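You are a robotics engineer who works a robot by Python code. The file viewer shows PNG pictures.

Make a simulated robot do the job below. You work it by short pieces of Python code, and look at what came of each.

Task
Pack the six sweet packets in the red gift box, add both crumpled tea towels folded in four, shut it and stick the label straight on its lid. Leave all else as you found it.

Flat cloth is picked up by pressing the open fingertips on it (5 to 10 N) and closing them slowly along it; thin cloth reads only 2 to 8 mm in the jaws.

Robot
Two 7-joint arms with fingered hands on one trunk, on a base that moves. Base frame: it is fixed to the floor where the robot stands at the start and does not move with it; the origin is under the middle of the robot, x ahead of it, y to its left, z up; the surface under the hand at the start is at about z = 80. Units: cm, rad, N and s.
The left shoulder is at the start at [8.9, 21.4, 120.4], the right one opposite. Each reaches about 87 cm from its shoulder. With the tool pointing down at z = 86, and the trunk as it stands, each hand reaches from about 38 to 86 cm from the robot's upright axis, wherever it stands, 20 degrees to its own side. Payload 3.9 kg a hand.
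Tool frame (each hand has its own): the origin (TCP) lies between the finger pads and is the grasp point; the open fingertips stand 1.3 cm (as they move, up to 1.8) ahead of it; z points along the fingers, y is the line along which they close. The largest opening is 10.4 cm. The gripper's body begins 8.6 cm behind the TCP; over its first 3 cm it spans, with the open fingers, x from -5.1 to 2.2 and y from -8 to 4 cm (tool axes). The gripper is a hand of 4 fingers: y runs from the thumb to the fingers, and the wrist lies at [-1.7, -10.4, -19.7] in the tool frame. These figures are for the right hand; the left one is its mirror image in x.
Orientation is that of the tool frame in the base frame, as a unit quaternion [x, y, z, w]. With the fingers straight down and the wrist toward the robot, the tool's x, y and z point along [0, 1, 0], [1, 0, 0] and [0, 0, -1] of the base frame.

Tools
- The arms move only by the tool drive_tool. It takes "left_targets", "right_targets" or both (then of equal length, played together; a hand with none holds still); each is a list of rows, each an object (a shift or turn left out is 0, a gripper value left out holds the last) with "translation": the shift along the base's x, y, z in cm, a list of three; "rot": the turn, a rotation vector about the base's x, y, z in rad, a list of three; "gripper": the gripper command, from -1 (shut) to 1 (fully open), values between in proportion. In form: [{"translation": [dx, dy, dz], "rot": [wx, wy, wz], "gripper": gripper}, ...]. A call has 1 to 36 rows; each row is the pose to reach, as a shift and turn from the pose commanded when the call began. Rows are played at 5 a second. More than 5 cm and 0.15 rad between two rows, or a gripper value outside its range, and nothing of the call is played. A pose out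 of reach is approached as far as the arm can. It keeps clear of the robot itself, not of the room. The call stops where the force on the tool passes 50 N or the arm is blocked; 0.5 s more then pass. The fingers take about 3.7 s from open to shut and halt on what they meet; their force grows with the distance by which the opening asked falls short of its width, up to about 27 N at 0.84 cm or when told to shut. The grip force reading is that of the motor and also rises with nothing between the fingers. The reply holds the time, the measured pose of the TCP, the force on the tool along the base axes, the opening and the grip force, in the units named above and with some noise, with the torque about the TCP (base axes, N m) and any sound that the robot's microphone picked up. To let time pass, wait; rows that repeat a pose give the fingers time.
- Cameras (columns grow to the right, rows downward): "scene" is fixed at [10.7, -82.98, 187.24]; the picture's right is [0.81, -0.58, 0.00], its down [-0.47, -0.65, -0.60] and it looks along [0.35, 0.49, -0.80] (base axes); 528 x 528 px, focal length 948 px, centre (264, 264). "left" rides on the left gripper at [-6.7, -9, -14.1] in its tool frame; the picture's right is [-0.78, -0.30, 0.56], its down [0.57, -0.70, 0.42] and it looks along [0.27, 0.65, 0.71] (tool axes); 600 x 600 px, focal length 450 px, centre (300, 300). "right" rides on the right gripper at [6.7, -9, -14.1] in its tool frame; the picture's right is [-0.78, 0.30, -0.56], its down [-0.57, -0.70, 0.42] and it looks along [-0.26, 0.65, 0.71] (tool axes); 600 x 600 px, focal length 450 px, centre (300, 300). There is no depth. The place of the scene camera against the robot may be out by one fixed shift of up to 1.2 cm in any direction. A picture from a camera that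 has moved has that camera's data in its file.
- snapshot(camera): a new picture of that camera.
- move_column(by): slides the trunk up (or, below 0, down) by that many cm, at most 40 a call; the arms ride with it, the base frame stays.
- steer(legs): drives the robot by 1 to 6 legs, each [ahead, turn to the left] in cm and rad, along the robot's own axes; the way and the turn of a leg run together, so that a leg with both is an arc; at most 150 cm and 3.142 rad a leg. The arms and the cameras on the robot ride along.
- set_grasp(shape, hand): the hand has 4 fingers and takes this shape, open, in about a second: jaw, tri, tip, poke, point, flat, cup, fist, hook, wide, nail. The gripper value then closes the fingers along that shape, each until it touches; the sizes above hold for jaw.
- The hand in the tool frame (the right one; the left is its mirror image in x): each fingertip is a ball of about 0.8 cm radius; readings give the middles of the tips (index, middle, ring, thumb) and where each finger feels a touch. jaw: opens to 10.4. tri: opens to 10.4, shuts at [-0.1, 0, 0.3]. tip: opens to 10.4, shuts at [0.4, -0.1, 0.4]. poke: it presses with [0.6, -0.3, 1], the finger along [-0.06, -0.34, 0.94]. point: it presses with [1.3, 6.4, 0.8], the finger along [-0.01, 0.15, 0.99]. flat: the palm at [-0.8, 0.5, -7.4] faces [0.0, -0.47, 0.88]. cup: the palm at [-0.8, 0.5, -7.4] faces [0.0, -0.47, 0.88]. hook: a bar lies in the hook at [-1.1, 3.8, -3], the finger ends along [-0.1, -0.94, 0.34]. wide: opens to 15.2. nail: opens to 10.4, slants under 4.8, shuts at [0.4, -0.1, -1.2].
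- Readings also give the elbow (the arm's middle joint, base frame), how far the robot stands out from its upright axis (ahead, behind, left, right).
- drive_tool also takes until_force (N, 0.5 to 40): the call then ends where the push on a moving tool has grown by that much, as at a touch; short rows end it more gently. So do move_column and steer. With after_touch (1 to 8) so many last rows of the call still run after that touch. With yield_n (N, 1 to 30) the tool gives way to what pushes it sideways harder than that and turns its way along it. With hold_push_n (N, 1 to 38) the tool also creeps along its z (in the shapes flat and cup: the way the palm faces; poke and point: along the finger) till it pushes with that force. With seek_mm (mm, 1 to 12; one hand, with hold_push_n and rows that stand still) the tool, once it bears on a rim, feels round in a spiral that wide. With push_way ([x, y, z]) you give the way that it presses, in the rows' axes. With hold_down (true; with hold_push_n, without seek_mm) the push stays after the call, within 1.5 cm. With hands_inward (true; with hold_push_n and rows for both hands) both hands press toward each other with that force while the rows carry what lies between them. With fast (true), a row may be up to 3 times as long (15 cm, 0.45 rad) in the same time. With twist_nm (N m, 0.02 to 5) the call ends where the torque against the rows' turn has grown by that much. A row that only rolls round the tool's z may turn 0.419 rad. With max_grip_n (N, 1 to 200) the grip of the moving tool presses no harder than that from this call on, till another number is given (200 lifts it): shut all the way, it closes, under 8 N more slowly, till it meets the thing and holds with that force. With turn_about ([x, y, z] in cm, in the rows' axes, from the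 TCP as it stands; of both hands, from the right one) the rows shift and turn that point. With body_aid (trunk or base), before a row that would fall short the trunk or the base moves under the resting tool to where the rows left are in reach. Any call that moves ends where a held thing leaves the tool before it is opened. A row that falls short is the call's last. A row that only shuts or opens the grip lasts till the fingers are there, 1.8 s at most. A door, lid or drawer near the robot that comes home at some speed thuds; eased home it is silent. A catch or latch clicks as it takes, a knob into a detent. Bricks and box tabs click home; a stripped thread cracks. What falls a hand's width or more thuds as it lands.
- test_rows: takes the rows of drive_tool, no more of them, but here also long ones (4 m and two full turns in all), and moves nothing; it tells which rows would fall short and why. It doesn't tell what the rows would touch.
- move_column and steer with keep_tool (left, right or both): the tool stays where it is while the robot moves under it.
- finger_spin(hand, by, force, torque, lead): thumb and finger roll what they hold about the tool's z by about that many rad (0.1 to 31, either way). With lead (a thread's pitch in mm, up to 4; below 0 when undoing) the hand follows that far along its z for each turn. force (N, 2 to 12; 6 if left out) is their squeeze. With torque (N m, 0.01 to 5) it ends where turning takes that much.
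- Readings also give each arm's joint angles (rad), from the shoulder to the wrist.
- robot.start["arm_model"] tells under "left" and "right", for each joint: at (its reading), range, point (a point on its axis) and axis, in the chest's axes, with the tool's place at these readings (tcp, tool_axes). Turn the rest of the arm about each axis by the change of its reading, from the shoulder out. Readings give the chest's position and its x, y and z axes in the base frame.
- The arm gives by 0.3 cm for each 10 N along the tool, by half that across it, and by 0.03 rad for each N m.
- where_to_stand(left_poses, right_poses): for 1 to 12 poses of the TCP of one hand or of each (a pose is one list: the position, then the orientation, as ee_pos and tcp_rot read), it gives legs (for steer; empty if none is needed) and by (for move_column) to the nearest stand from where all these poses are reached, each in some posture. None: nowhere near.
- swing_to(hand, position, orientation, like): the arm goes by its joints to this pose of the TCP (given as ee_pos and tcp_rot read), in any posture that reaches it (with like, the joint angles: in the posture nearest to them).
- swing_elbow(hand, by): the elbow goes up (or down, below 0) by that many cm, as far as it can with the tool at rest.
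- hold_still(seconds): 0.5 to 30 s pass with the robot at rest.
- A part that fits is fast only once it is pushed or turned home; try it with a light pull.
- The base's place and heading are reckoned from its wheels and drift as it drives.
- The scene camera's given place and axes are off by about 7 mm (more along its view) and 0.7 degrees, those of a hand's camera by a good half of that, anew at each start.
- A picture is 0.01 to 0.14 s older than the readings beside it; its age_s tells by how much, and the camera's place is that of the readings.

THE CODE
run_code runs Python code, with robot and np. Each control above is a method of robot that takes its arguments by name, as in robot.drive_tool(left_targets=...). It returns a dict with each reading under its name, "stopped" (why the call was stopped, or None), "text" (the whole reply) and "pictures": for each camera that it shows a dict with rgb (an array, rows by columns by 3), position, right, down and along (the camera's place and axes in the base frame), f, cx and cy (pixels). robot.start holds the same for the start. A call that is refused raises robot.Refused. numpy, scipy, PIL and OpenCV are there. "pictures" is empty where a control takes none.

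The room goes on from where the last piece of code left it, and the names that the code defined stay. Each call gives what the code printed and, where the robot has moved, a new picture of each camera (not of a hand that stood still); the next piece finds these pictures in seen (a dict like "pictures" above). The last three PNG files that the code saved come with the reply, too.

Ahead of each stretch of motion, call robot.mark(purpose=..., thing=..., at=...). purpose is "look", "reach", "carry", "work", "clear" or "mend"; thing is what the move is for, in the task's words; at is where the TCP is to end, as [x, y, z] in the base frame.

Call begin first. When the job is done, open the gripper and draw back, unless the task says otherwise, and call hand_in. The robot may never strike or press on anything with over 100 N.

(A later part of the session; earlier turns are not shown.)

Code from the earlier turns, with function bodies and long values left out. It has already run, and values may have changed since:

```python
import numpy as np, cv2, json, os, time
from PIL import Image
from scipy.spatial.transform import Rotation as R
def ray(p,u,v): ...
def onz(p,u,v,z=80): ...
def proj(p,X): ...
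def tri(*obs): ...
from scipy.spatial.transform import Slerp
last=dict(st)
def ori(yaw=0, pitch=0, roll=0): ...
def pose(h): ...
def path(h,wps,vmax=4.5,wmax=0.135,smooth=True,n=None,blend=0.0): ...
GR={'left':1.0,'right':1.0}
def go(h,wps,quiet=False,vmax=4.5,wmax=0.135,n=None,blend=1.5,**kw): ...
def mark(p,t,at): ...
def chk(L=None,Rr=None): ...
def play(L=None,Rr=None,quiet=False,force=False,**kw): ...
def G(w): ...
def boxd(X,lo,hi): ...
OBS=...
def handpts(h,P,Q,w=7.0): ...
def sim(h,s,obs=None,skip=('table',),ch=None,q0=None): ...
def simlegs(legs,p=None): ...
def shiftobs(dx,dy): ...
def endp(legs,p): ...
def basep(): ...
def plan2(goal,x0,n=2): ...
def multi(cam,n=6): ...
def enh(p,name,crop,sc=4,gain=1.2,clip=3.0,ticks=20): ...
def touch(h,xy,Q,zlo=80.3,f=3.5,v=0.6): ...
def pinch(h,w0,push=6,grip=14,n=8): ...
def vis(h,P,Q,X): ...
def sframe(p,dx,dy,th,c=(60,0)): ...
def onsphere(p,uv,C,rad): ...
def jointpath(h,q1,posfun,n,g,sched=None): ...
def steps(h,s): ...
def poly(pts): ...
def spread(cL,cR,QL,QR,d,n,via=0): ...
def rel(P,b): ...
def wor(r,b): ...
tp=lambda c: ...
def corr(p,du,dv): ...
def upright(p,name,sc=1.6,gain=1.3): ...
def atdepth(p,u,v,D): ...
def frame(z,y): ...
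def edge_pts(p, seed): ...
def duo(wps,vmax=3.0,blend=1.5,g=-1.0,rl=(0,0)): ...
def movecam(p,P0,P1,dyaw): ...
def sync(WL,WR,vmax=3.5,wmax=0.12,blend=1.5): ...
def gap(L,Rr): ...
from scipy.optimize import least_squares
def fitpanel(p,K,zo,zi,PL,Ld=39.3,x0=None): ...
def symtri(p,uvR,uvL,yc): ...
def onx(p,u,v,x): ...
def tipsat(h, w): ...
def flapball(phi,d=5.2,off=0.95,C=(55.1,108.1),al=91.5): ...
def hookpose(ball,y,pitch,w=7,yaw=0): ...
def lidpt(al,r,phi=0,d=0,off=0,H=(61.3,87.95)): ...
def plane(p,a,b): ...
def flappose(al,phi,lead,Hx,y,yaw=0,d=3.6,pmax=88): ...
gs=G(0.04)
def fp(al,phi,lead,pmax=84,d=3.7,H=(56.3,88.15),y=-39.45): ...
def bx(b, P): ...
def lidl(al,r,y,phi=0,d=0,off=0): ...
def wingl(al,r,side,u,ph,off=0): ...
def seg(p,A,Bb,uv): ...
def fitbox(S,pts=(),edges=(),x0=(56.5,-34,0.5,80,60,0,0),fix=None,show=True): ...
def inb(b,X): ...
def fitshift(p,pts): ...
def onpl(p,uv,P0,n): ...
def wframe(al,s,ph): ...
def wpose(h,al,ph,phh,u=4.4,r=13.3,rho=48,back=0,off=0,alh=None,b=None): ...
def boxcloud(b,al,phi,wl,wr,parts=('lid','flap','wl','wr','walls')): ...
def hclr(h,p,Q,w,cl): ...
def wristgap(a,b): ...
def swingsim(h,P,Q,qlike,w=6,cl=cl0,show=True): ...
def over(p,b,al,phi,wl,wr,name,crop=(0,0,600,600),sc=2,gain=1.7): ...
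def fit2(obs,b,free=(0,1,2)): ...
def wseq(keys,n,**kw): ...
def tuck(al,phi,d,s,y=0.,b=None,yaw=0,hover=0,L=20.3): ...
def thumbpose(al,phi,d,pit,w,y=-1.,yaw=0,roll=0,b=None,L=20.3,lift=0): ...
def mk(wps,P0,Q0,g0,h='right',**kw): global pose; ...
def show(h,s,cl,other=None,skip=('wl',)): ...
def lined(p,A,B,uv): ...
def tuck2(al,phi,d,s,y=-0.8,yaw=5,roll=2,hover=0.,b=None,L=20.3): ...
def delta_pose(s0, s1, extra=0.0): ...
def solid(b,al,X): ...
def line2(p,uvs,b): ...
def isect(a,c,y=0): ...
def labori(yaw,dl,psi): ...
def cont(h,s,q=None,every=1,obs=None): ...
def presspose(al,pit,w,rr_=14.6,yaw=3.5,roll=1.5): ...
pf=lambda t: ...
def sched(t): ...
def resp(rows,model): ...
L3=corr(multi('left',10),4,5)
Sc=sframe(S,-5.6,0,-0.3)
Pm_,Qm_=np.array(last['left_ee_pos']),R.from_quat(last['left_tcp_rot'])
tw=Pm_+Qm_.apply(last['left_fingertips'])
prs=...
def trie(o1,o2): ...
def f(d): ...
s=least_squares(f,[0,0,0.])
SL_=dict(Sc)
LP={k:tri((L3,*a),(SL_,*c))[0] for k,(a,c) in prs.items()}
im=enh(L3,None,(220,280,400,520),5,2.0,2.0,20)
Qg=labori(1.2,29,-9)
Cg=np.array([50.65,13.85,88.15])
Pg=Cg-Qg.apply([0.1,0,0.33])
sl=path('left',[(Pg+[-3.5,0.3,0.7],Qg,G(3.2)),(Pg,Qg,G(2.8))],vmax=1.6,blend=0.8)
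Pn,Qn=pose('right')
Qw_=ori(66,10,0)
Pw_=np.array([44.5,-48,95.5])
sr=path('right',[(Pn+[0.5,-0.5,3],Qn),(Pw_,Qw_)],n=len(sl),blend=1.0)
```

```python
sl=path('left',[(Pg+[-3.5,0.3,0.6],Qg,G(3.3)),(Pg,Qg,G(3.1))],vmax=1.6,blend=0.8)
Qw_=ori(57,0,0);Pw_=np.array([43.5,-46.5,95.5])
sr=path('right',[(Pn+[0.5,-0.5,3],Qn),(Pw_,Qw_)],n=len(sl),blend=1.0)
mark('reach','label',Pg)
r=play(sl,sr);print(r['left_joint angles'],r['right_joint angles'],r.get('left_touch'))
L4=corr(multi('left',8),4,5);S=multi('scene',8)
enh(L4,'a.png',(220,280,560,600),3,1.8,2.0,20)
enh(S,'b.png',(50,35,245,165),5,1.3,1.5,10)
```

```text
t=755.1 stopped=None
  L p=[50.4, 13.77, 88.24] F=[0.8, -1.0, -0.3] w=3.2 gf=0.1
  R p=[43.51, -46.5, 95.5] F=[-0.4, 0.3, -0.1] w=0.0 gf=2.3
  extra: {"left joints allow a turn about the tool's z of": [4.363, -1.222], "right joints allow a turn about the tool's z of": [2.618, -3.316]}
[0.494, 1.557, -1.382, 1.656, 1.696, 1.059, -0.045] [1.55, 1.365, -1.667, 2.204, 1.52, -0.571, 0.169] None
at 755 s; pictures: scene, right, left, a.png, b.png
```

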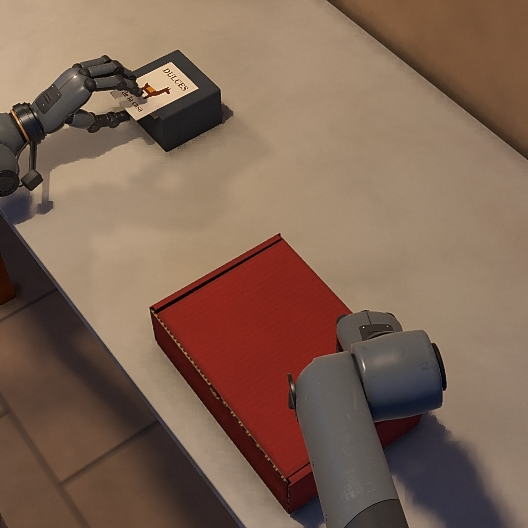

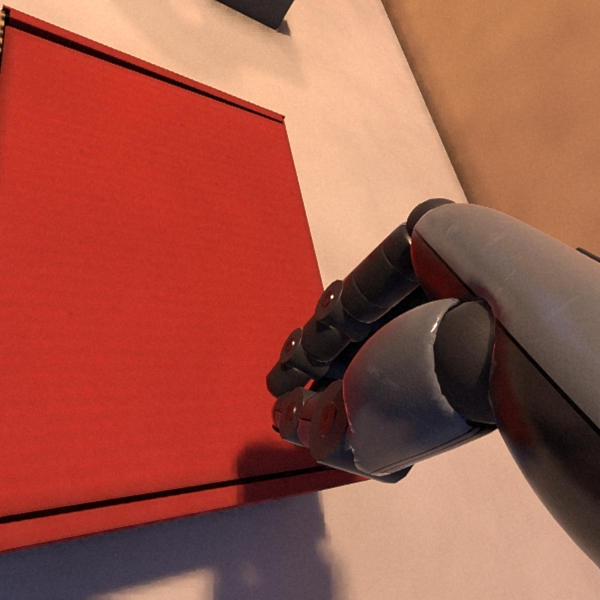

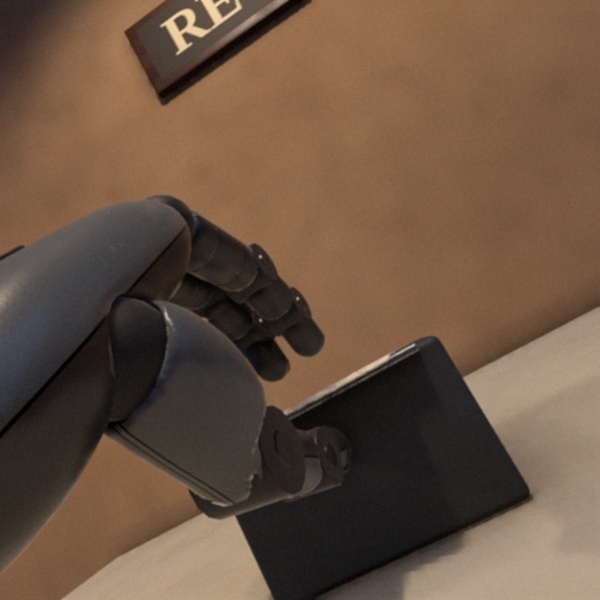

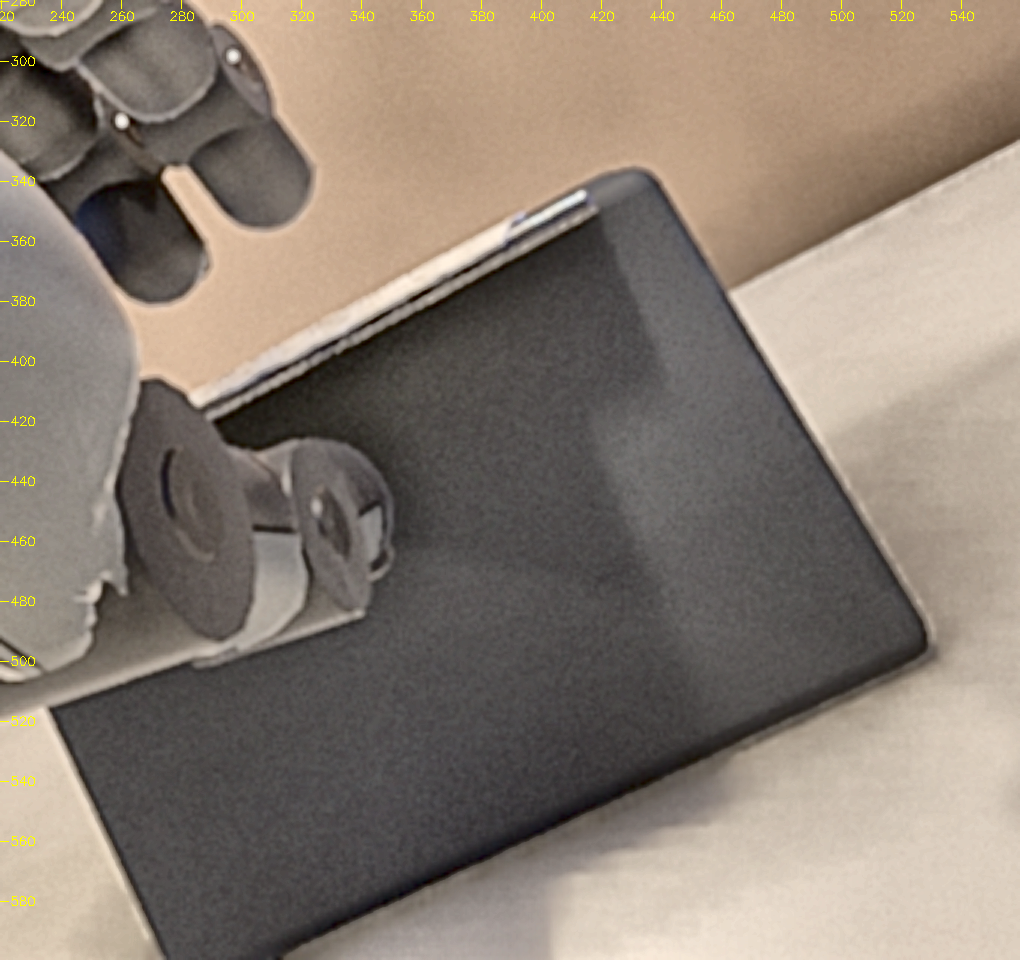

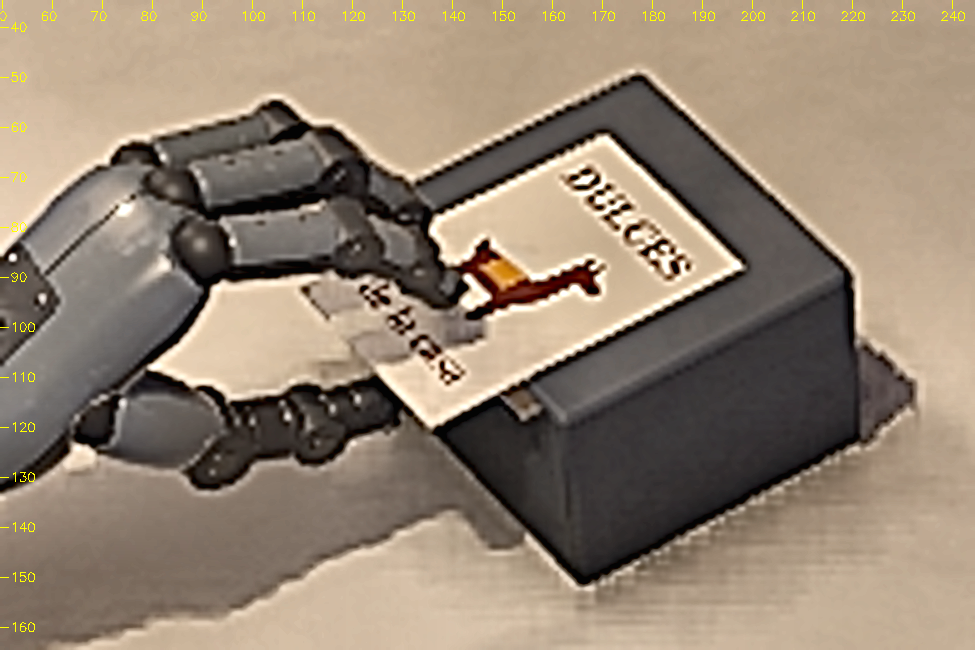

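```python
for k,a,c in [('nearR',(446.5,397.5),(388,361.5)),('bar',(459,379),(417,346.5)),('botR',(538,485),(529,496))]:
    X,e=tri((L3,*a),(L4,*c));print(k,X.round(2),e,LP[k].round(2))
X=tri((L3,446.5,397.5),(L4,388,361.5))[0]
dx=float(np.clip(0.5*(X[0]-49.32),-0.3,0.3));dz=float(np.clip(onx(L4,388,361.5,49.32+dx)[2]+0.2-88.15,-0.4,0.4));print(dx,dz)
Pg2=Pg+[dx,0,dz]
r=play([(Pg2,Qg,G(2.2)),(Pg2,Qg,gs)],None,max_grip_n=8);print(r.get('left_touch'),r['left_fingertips'])
L5=corr(multi('left',8),4,5);S=multi('scene',8)
enh(L5,'a.png',(220,280,560,600),3,1.8,2.0,20)
enh(S,'b.png',(50,35,245,165),5,1.3,1.5,10)
```

```text
nearR [50.07 10.13 87.79] [0.06, 0.06] [49.32 10.06 87.97]
bar [52.85  8.97 87.76] [0.03, 0.03] [52.1   9.03 87.97]
botR [54.19  8.11 80.19] [0.02, 0.02] [52.85  8.18 80.8 ]
0.3 -0.1785283998931675
t=757.6 stopped=None
  L p=[50.64, 13.77, 88.32] F=[0.6, -0.9, 3.0] w=0.13 gf=7.4
  extra: {'left_touch': [[-0.73, -0.04, 0.59], [1.23, 0.19, 0.67], [2.95, 0.07, 0.29], [-0.06, -0.42, -0.35]], "left joints allow a turn about the tool's z of": [4.363, -1.222]}
[[-0.73, -0.04, 0.59], [1.23, 0.19, 0.67], [2.95, 0.07, 0.29], [-0.06, -0.42, -0.35]] [[-0.73, 0.57, 0.32], [1.06, 0.7, 0.4], [3.0, 0.58, 0.06], [0.01, -0.9, 0.19]]
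at 758 s; pictures: scene, left, a.png, b.png
```

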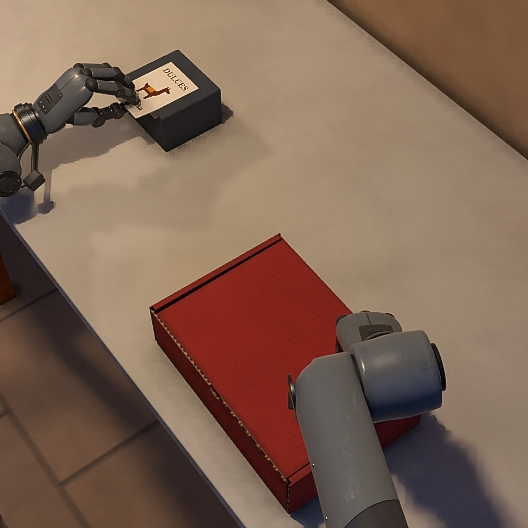

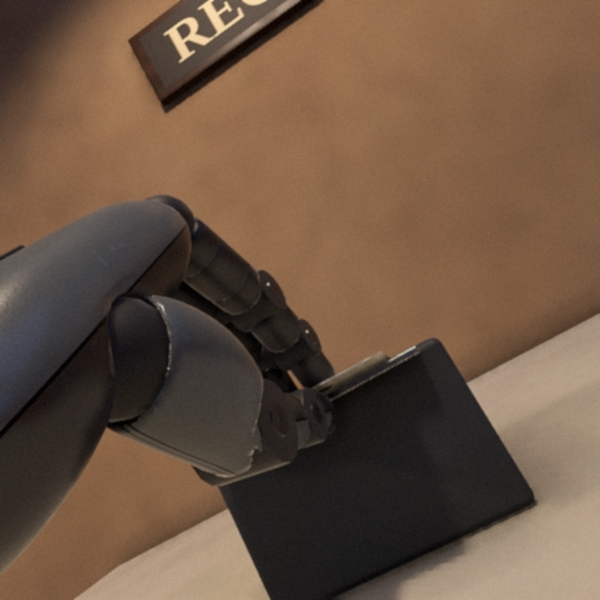

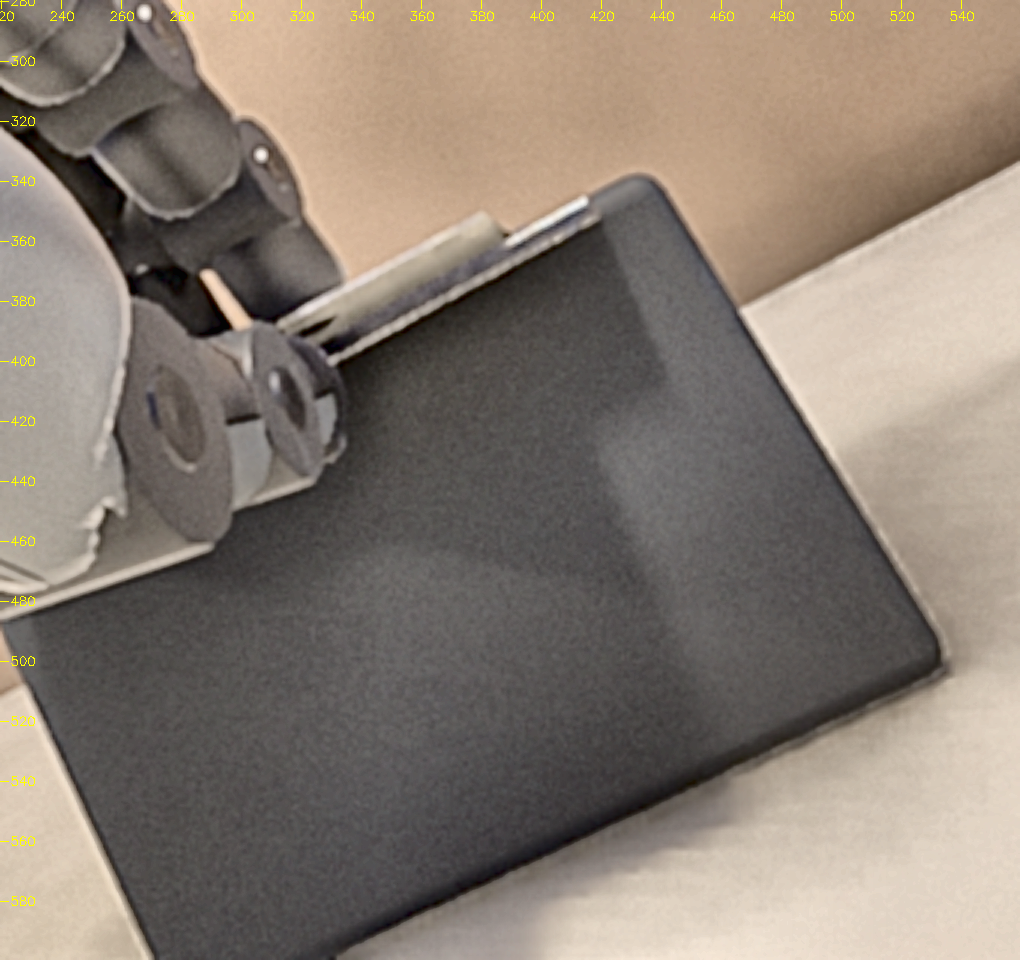

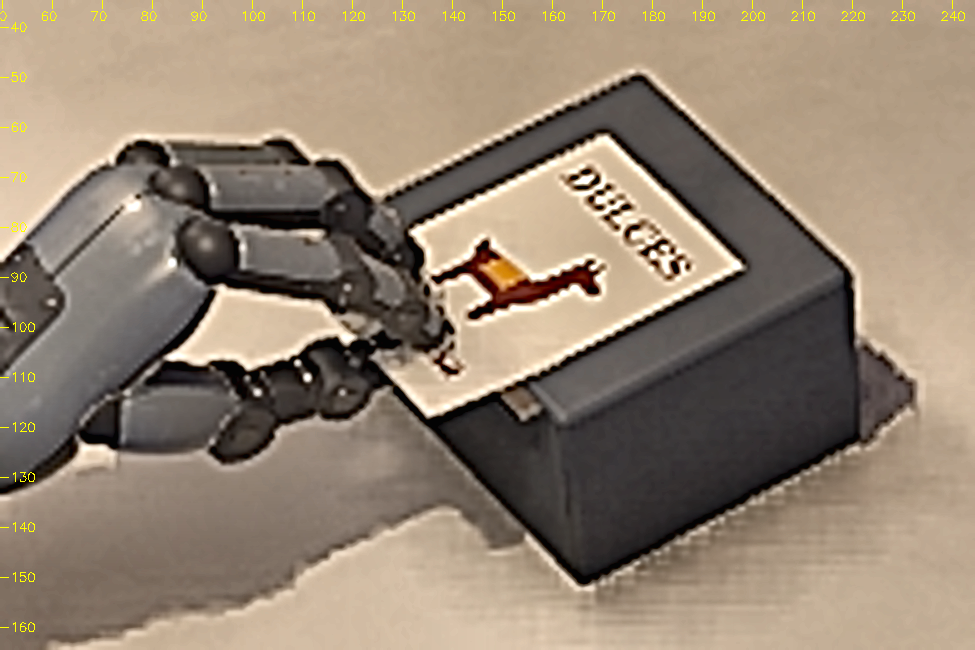

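```python
Pl,Ql=pose('left')
mark('carry','label',Pl+[1.8,0,9.5])
r=go('left',[(Pl+[0.5,0,2.5],Ql),(Pl+[2.2,0.05,7],Ql),(Pl+[1.6,0,9.5],Ql)],vmax=1.0,blend=0.5,until_force=8);print(r.get('left_touch'))
L5=corr(multi('left',8),4,5);S=multi('scene',8)
enh(S,'b.png',(40,0,245,165),5,1.3,1.5,10)
```

```text
t=762.1 stopped=None
  L p=[52.27, 13.85, 97.68] F=[1.1, -1.0, -0.2] w=0.0 gf=7.6
  extra: {'left_touch': [[-0.65, 0.02, 0.24], [1.05, 0.01, 0.33], None, [0.0, -0.01, 0.29]], "left joints allow a turn about the tool's z of": [4.712, -0.873]}
[[-0.65, 0.02, 0.24], [1.05, 0.01, 0.33], None, [0.0, -0.01, 0.29]]
at 762 s; pictures: scene, left, b.png
```

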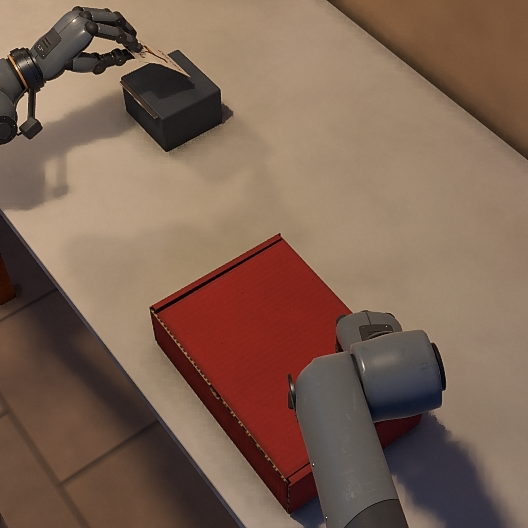

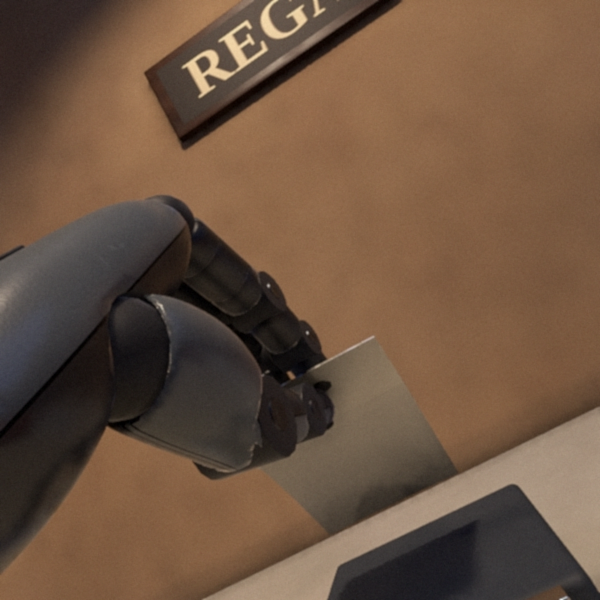

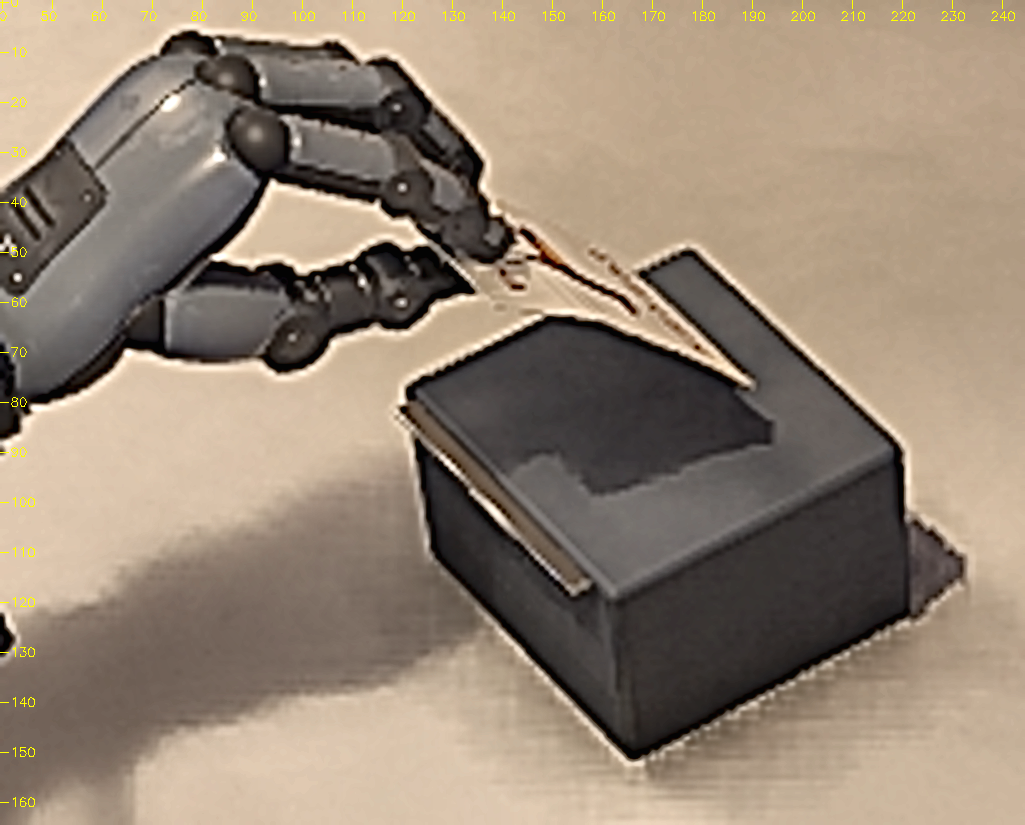

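```python
enh(L5,'a.png',(240,310,480,560),4,2.0,2.0,20)
enh(S,'b.png',(110,25,205,95),10,1.0,3.0,10)
```

```text
at 762 s; pictures: a.png, b.png
```

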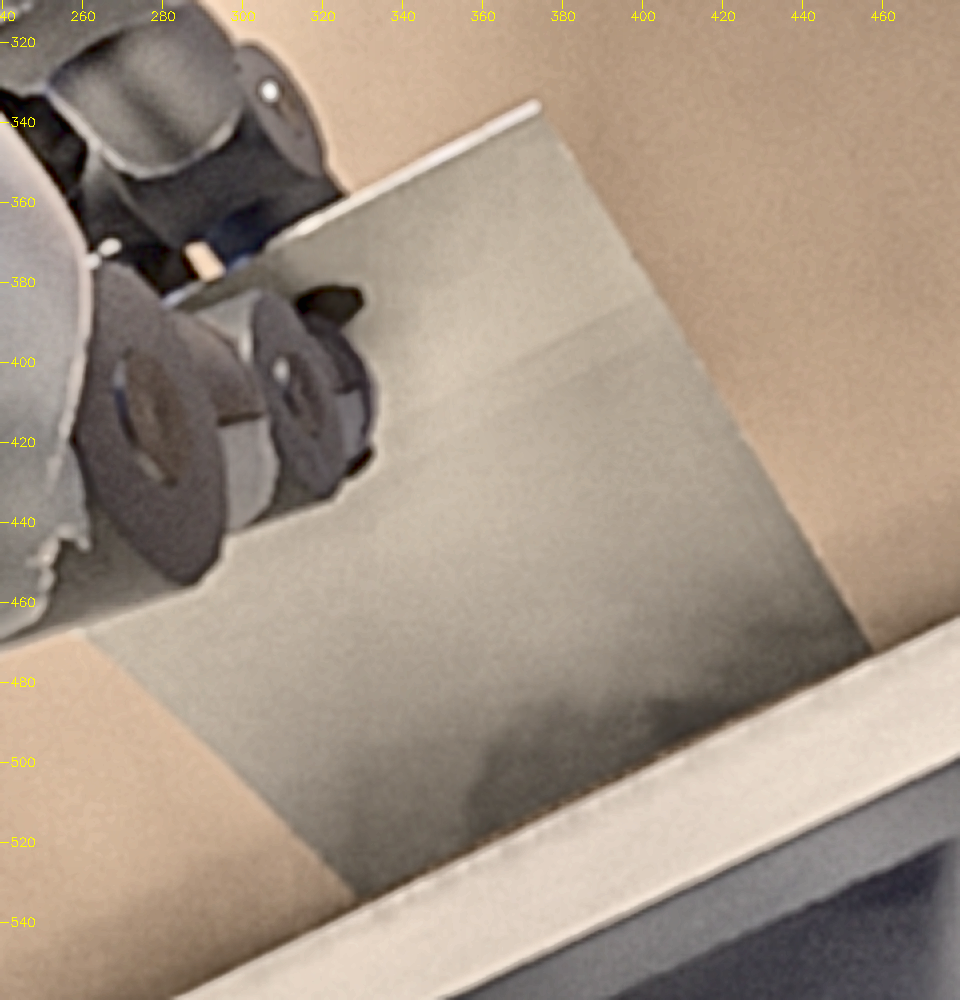

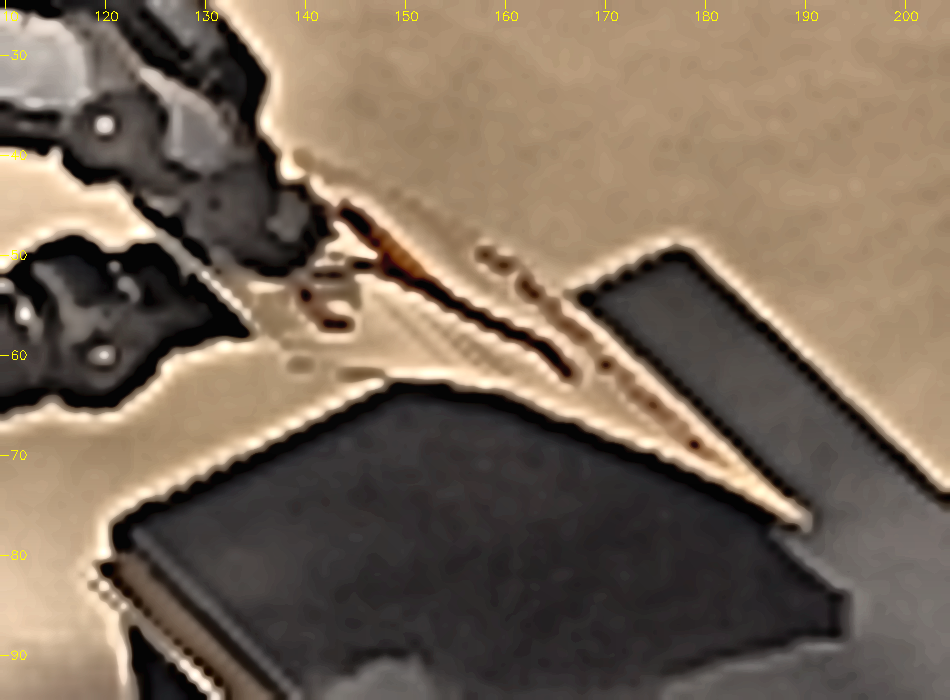

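```python
Pm_,Qm_=np.array(last['left_ee_pos']),R.from_quat(last['left_tcp_rot'])
LQ={}
for k,a,c in [('nearR',(375,336),(137.5,61)),('j1R',(404,386),(158,63.5)),('farR',(458,472),(190.8,76.5))]:
    X,e=tri((L5,*a),(SL_,*c));LQ[k]=X;print(k,X.round(2),e,(X-Pm_).round(2))
o,d=ray(L5,329,536)
ts=np.linspace(20,40,2000);P_=o+ts[:,None]*d;dist=np.linalg.norm(P_-LQ['farR'],axis=1);idx=np.where(np.diff(np.sign(dist-7.7)))[0]
for i in idx: print('farL cand',P_[i].round(2),proj(SL_,P_[i]).round(1))
print('same z',onz(L5,329,536,LQ['farR'][2]).round(2),'same x',onx(L5,329,536,LQ['farR'][0]-0.17).round(2))
print('near edge',onx(L5,281,385,LQ['nearR'][0]-0.1).round(2),'left side',onx(L5,261,468,LQ['j1R'][0]).round(2))
print(np.linalg.norm(LQ['j1R']-LQ['nearR']),np.linalg.norm(LQ['farR']-LQ['j1R']))
```

```text
nearR [51.12 10.22 98.27] [0.11, 0.11] [-1.15 -3.63  0.59]
j1R [54.34 10.39 96.09] [0.07, 0.07] [ 2.07 -3.46 -1.59]
farR [59.59 10.5  90.85] [0.03, 0.03] [ 7.32 -3.35 -6.83]
farL cand [54.69 16.32 91.99] [141.5  62.4]
farL cand [59.78 18.19 90.72] [164.4  49.1]
same z [59.28 18.01 90.85] same x [59.42 18.06 90.81]
near edge [51.02 14.05 98.3 ] left side [54.34 17.63 95.82]
3.8908654335891444 7.420711307457958
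at 762 s; pictures: none, as the robot has not moved
```

```python
Pl,Ql=pose('left')
Qc=R.from_euler('z',-1.8,degrees=True)*labori(1.2,34,-9)
Pc=np.array([42.7,-35.1,97.3])
slp=Slerp([0,1],R.concatenate([Ql,Qc]))
sl=path('left',[(np.array([47,-5,99.5]),slp(0.4)),(np.array([43.5,-28,99.]),slp(0.9)),(Pc,Qc)],vmax=3.6,blend=2)
q=cont('left',sl+[(np.array([39.3,-35.1,90.4]),Qc,gs)],every=2,obs={'t':OBS['table'],'b':([33,-50,80],[54,-19,88.3])})
print(len(sl),gap(sl,[(*pose('right'),GR['right'])]*len(sl)).min(),chk(L=sl+path('left',[(np.array([39.3,-35.1,90.4]),Qc,gs)])[-1:])[0])
```

```text
[51.7 12.  97.9] 1 [ 0.56  1.78 -1.28  1.9   1.83  0.93 -0.12] [  5.  15. 123.] [13.8]
   [49.8  5.1 98.5] 1 [ 0.58  1.84 -1.26  2.14  2.    0.95 -0.34] [  4.  15. 124.] [14.8]
   [48.  -1.8 99.1] 1 [ 0.62  1.84 -1.24  2.33  2.17  0.98 -0.57] [  4.  15. 124.] [15.6]
   [46.5 -8.8 99.4] 1 [ 0.66  1.76 -1.21  2.46  2.34  1.05 -0.8 ] [  6.  15. 123.] [15.]
   [ 45.9 -12.4  99.3] 0 [ 0.66  1.76 -1.21  2.46  2.34  1.05 -0.8 ]  [15.]
   [ 45.3 -15.9  99.3] 0 [ 0.66  1.76 -1.21  2.46  2.34  1.05 -0.8 ]  [15.]
   [ 44.8 -19.5  99.2] 0 [ 0.66  1.76 -1.21  2.46  2.34  1.05 -0.8 ]  [15.]
   [ 44.3 -23.   99. ] 0 [ 0.66  1.76 -1.21  2.46  2.34  1.05 -0.8 ]  [15.]
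   [ 43.8 -26.5  98.7] 0 [ 0.66  1.76 -1.21  2.46  2.34  1.05 -0.8 ]  [15.]
   [ 43.3 -30.1  98.4] 1 [ 0.77  1.09 -1.21  2.48  2.55  1.41 -1.43] [ 18.   9. 109.] [9.5]
   [ 42.7 -35.1  97.3] 1 [ 0.79  0.88 -1.25  2.39  2.51  1.48 -1.52] [ 20.   4. 106.] [8.9]
   [ 39.3 -35.1  90.4] 1 [ 0.67  0.82 -1.41  2.32  2.27  1.52 -1.44] [ 18.   4. 102.] [6.7]
15 4.915560413471493 True
at 762 s; pictures: scene
```

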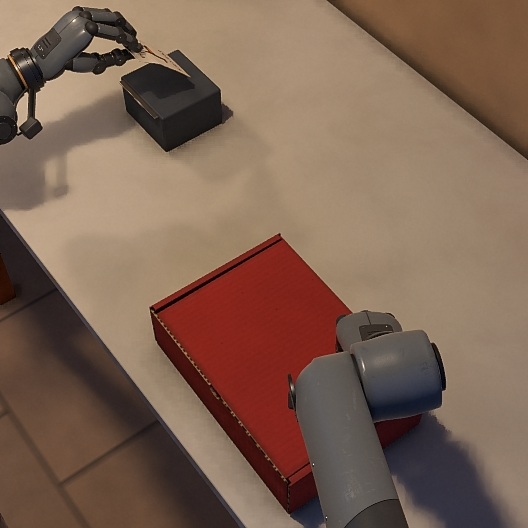

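```python
sl=path('left',[(np.array([51.5,-5,98.6]),slp(0.4)),(np.array([48.5,-24,98.4]),slp(0.85)),(Pc,Qc)],vmax=3.6,blend=2.5)
q=cont('left',sl,every=3,obs={'t':OBS['table'],'b':([33,-50,80],[54,-19,88.3])})
mark('carry','label',[39.3,-35.1,90.4])
r=play(sl,None);print(r['left_joint angles'],r.get('left_touch'))
L5=corr(multi('left',8),4,5);R5=corr(multi('right',8),2,5.5);S=multi('scene',8)
enh(R5,'a.png',(0,0,340,560),2,1.5,1.5,20)
```

```text
[52.2 12.  97.8] 1 [ 0.57  1.77 -1.28  1.89  1.83  0.92 -0.12] [  5.  15. 122.] [13.7]
   [51.8  1.9 98.3] 1 [ 0.63  1.76 -1.23  2.14  2.1   0.91 -0.46] [  5.  15. 123.] [14.6]
   [50.9 -8.2 98.5] 1 [ 0.7   1.65 -1.2   2.3   2.35  0.97 -0.81] [  8.  15. 121.] [14.7]
   [ 49.3 -18.2  98.4] 1 [ 0.77  1.44 -1.19  2.39  2.53  1.12 -1.11] [ 12.  13. 117.] [8.8]
   [ 46.3 -27.7  98. ] 1 [ 0.81  1.16 -1.21  2.41  2.58  1.32 -1.35] [ 17.  10. 111.] [8.1]
   [ 42.7 -35.1  97.3] 1 [ 0.81  0.88 -1.27  2.39  2.52  1.5  -1.5 ] [ 20.   4. 106.] [8.9]
t=765.8 stopped=None
  L p=[42.67, -35.12, 97.3] F=[1.3, -0.9, -0.8] w=0.0 gf=7.9
  extra: {'left_touch': [[-0.71, -0.01, 0.32], [1.08, 0.03, 0.26], None, [-0.05, -0.1, 0.32]], "left joints allow a turn about the tool's z of": [3.142, -1.92]}
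[0.845, 0.887, -1.3, 2.388, 2.524, 1.522, -1.484] [[-0.71, -0.01, 0.32], [1.08, 0.03, 0.26], None, [-0.05, -0.1, 0.32]]
at 766 s; pictures: scene, left, a.png
```

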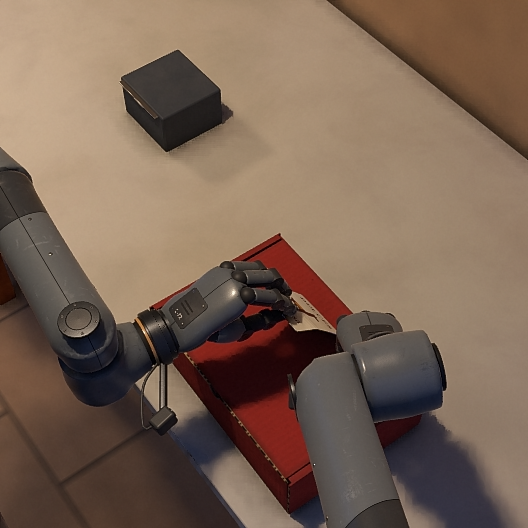

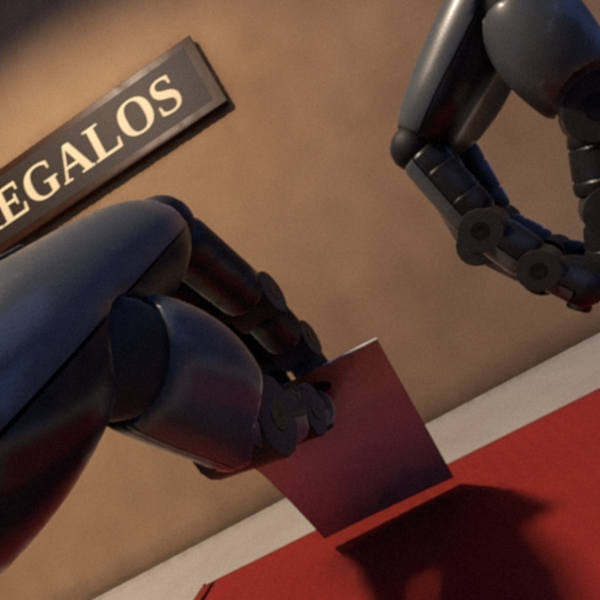

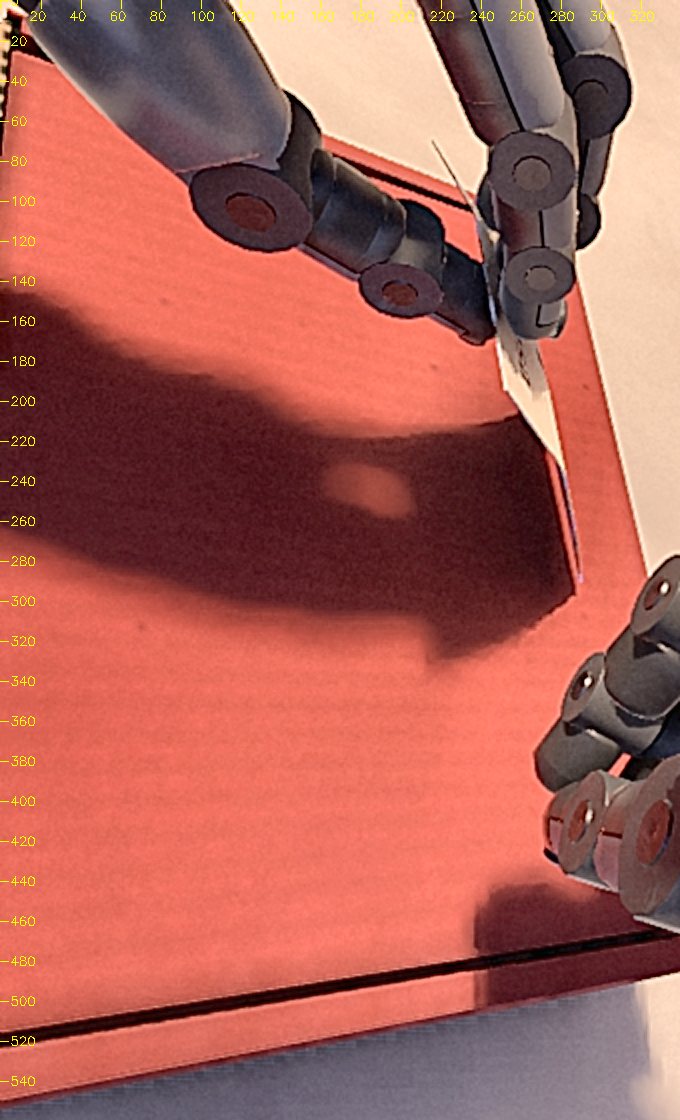

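```python
enh(R5,'a.png',(235,100,345,320),5,1.6,1.0,10)
enh(L5,'b.png',(180,380,600,600),2.5 if False else 3,2.0,1.0,20)
enh(S,'c.png',(270,270,370,350),9,1.5,1.0,10)
```

```text
at 766 s; pictures: a.png, b.png, c.png
```

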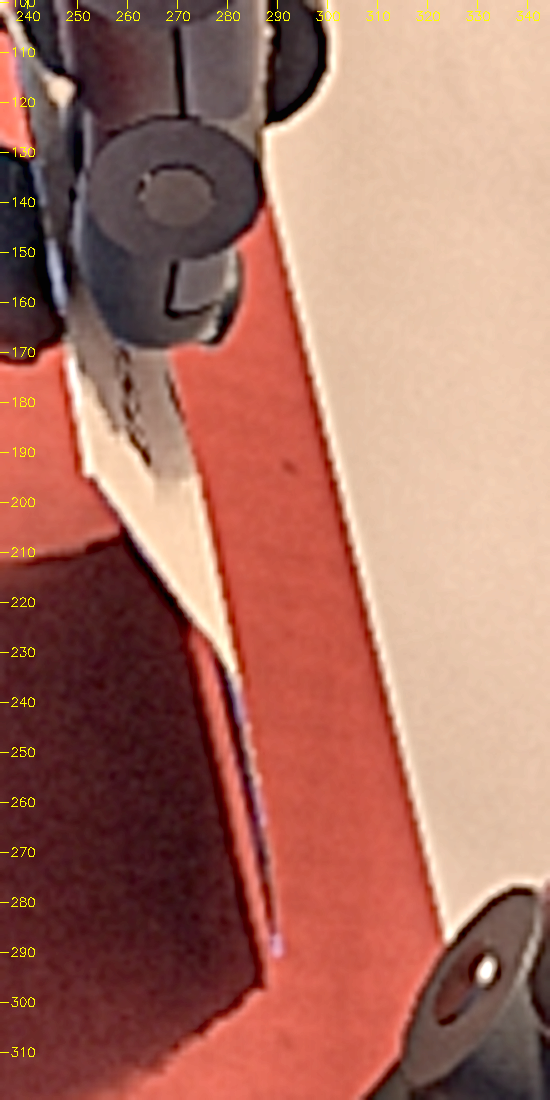

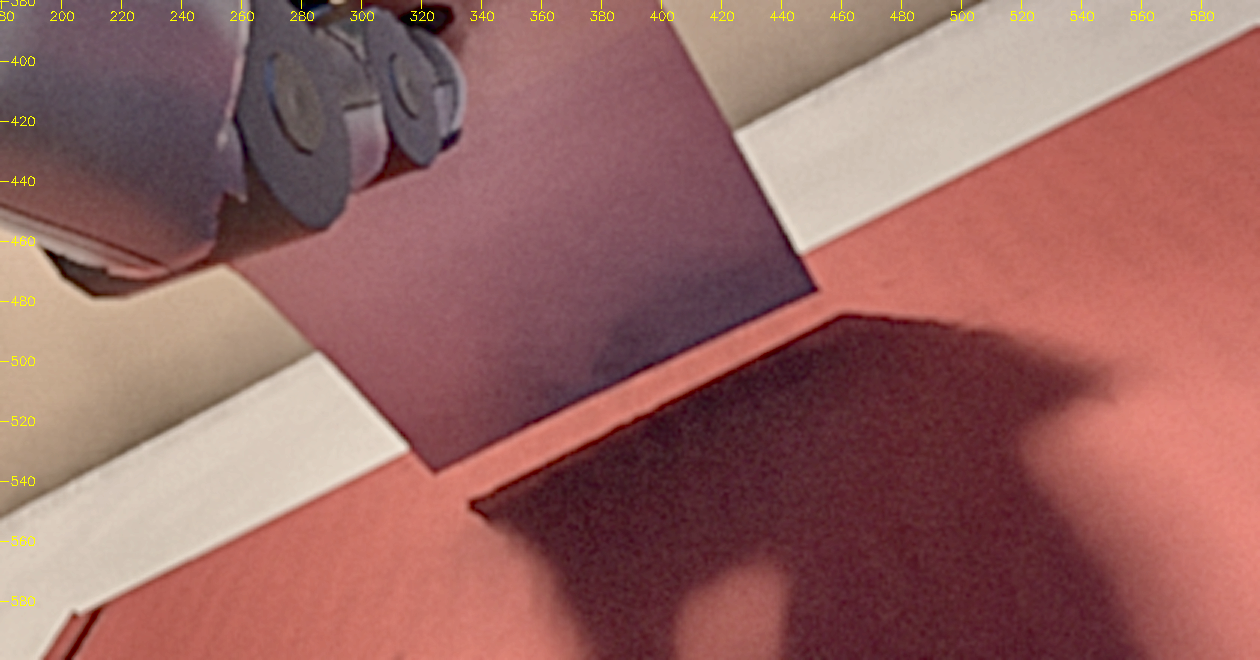

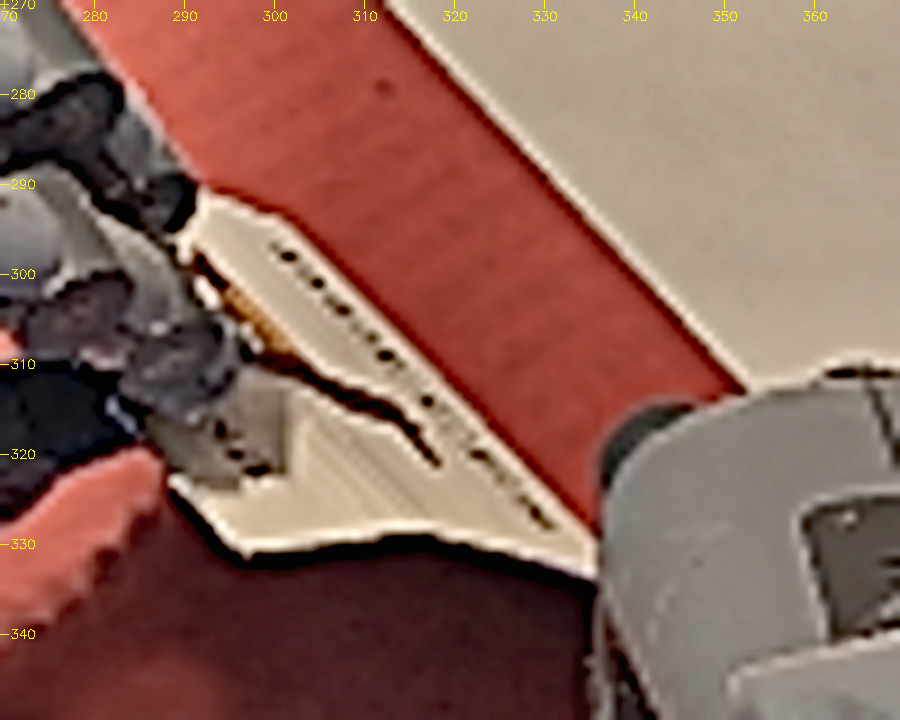

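```python
Sc=sframe(S,-5.6,0,-0.3)
def yawof(p,a,c,z):
    A=onz(p,*a,z);C=onz(p,*c,z);d=C-A
    if d[1]<0: d=-d
    return round(float(np.degrees(np.arctan2(-d[0],d[1]))),1),A.round(2),C.round(2)
print('R hinge',yawof(R5,(288,138),(323.2,286),88.1))
print('R shadow',yawof(R5,(272.2,226),(287,296.5),88.1))
print('R joint line',yawof(R5,(268,172),(282,233),95.2))
print('R near edge',yawof(R5,(237,100),(251.5,194),97.8))
print('S hinge',yawof(Sc,(312,270),(352.5,313),88.1))
print('S far edge',yawof(Sc,(301.5,293.5),(335.5,329.5),89.3))
print('L hinge',yawof(L5,(213,581),(599,388),88.4))
print('L shadow',yawof(L5,(336,548),(461,484),88.4))
print('L far edge',yawof(L5,(325,537),(452,476.5),89.4))
RS=dict(R5);RS['position']=np.array(R5['position'])+[0.5,0.7,0.1]
print(tri((Sc,297.5,331.5),(RS,251.5,194.5)),tri((L5,452,476.5),(dict(R5,position=np.array(R5['position'])+[1.3,0.1,0.3]),290,290.5)))
print('lid corners in R',onz(R5,5,25,88).round(2),onz(R5,0,519,88).round(2),onz(R5,330,466,88).round(2),'L',onz(L5,205,583,88.4).round(2))
```

```text
R hinge (0.8, array([ 52.18, -22.73,  88.1 ]), array([ 52.39, -36.67,  88.1 ]))
R shadow (1.4, array([ 48.9 , -32.34,  88.1 ]), array([ 49.04, -37.9 ,  88.1 ]))
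R joint line (2.1, array([ 43.93, -34.94,  95.2 ]), array([ 44.06, -38.6 ,  95.2 ]))
R near edge (-0.8, array([ 40.98, -34.05,  97.8 ]), array([ 40.91, -39.17,  97.8 ]))
S hinge (0.1, array([ 52.76, -26.87,  88.1 ]), array([ 52.78, -35.2 ,  88.1 ]))
S far edge (1.0, array([ 48.85, -29.7 ,  89.3 ]), array([ 48.96, -36.45,  89.3 ]))
L hinge (0.2, array([ 55.54, -19.97,  88.4 ]), array([ 55.62, -48.41,  88.4 ]))
L shadow (2.7, array([ 51.23, -30.45,  88.4 ]), array([ 51.61, -38.4 ,  88.4 ]))
L far edge (-2.2, array([ 50.65, -30.38,  89.4 ]), array([ 50.35, -38.24,  89.4 ]))
(array([ 41.71, -37.99,  97.39]), [0.04, 0.04]) (array([ 49.61, -38.21,  89.71]), [0.09, 0.09])
lid corners in R [ 32.37 -21.92  88.  ] [ 34.08 -48.86  88.  ] [ 49.92 -48.69  88.  ] L [ 55.91 -19.11  88.4 ]
at 766 s; pictures: none, as the robot has not moved
```

```python
Pl,Ql=pose('left');Qd=R.from_euler('z',-0.5,degrees=True)*Ql;Qe=R.from_euler('z',-2.3,degrees=True)*labori(1.2,37,-9)
slp=Slerp([0,1],R.concatenate([Qd,Qe]));yy=Pl[1]-0.55
wp=[(np.array([42.3,yy,96.7]),Qd),(np.array([42.2,yy,95.9]),Qd),(np.array([40.45,yy,93.9]),slp(0.4)),(np.array([39.55,yy,92.0]),slp(0.8)),(np.array([39.25,yy,91.0]),Qe)]
r=go('left',wp,vmax=0.85,blend=0.3);print(r.get('left_touch'))
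L5=corr(multi('left',8),4,5);R5=corr(multi('right',8),2,5.5);S=multi('scene',8)
enh(R5,'a.png',(0,60,340,400),3,1.3,1.0,20)
enh(S,'c.png',(230,270,370,380),7,1.5,1.0,10)
```

```text
t=768.1 stopped=None
  L p=[39.35, -35.68, 91.03] F=[1.6, -1.1, -0.2] w=0.06 gf=7.5
  extra: {'left_touch': [[-0.7, -0.17, 0.31], [1.13, -0.1, 0.28], None, [0.03, -0.07, 0.25]], "left joints allow a turn about the tool's z of": [2.793, -2.094]}
[[-0.7, -0.17, 0.31], [1.13, -0.1, 0.28], None, [0.03, -0.07, 0.25]]
at 768 s; pictures: scene, left, a.png, c.png
```

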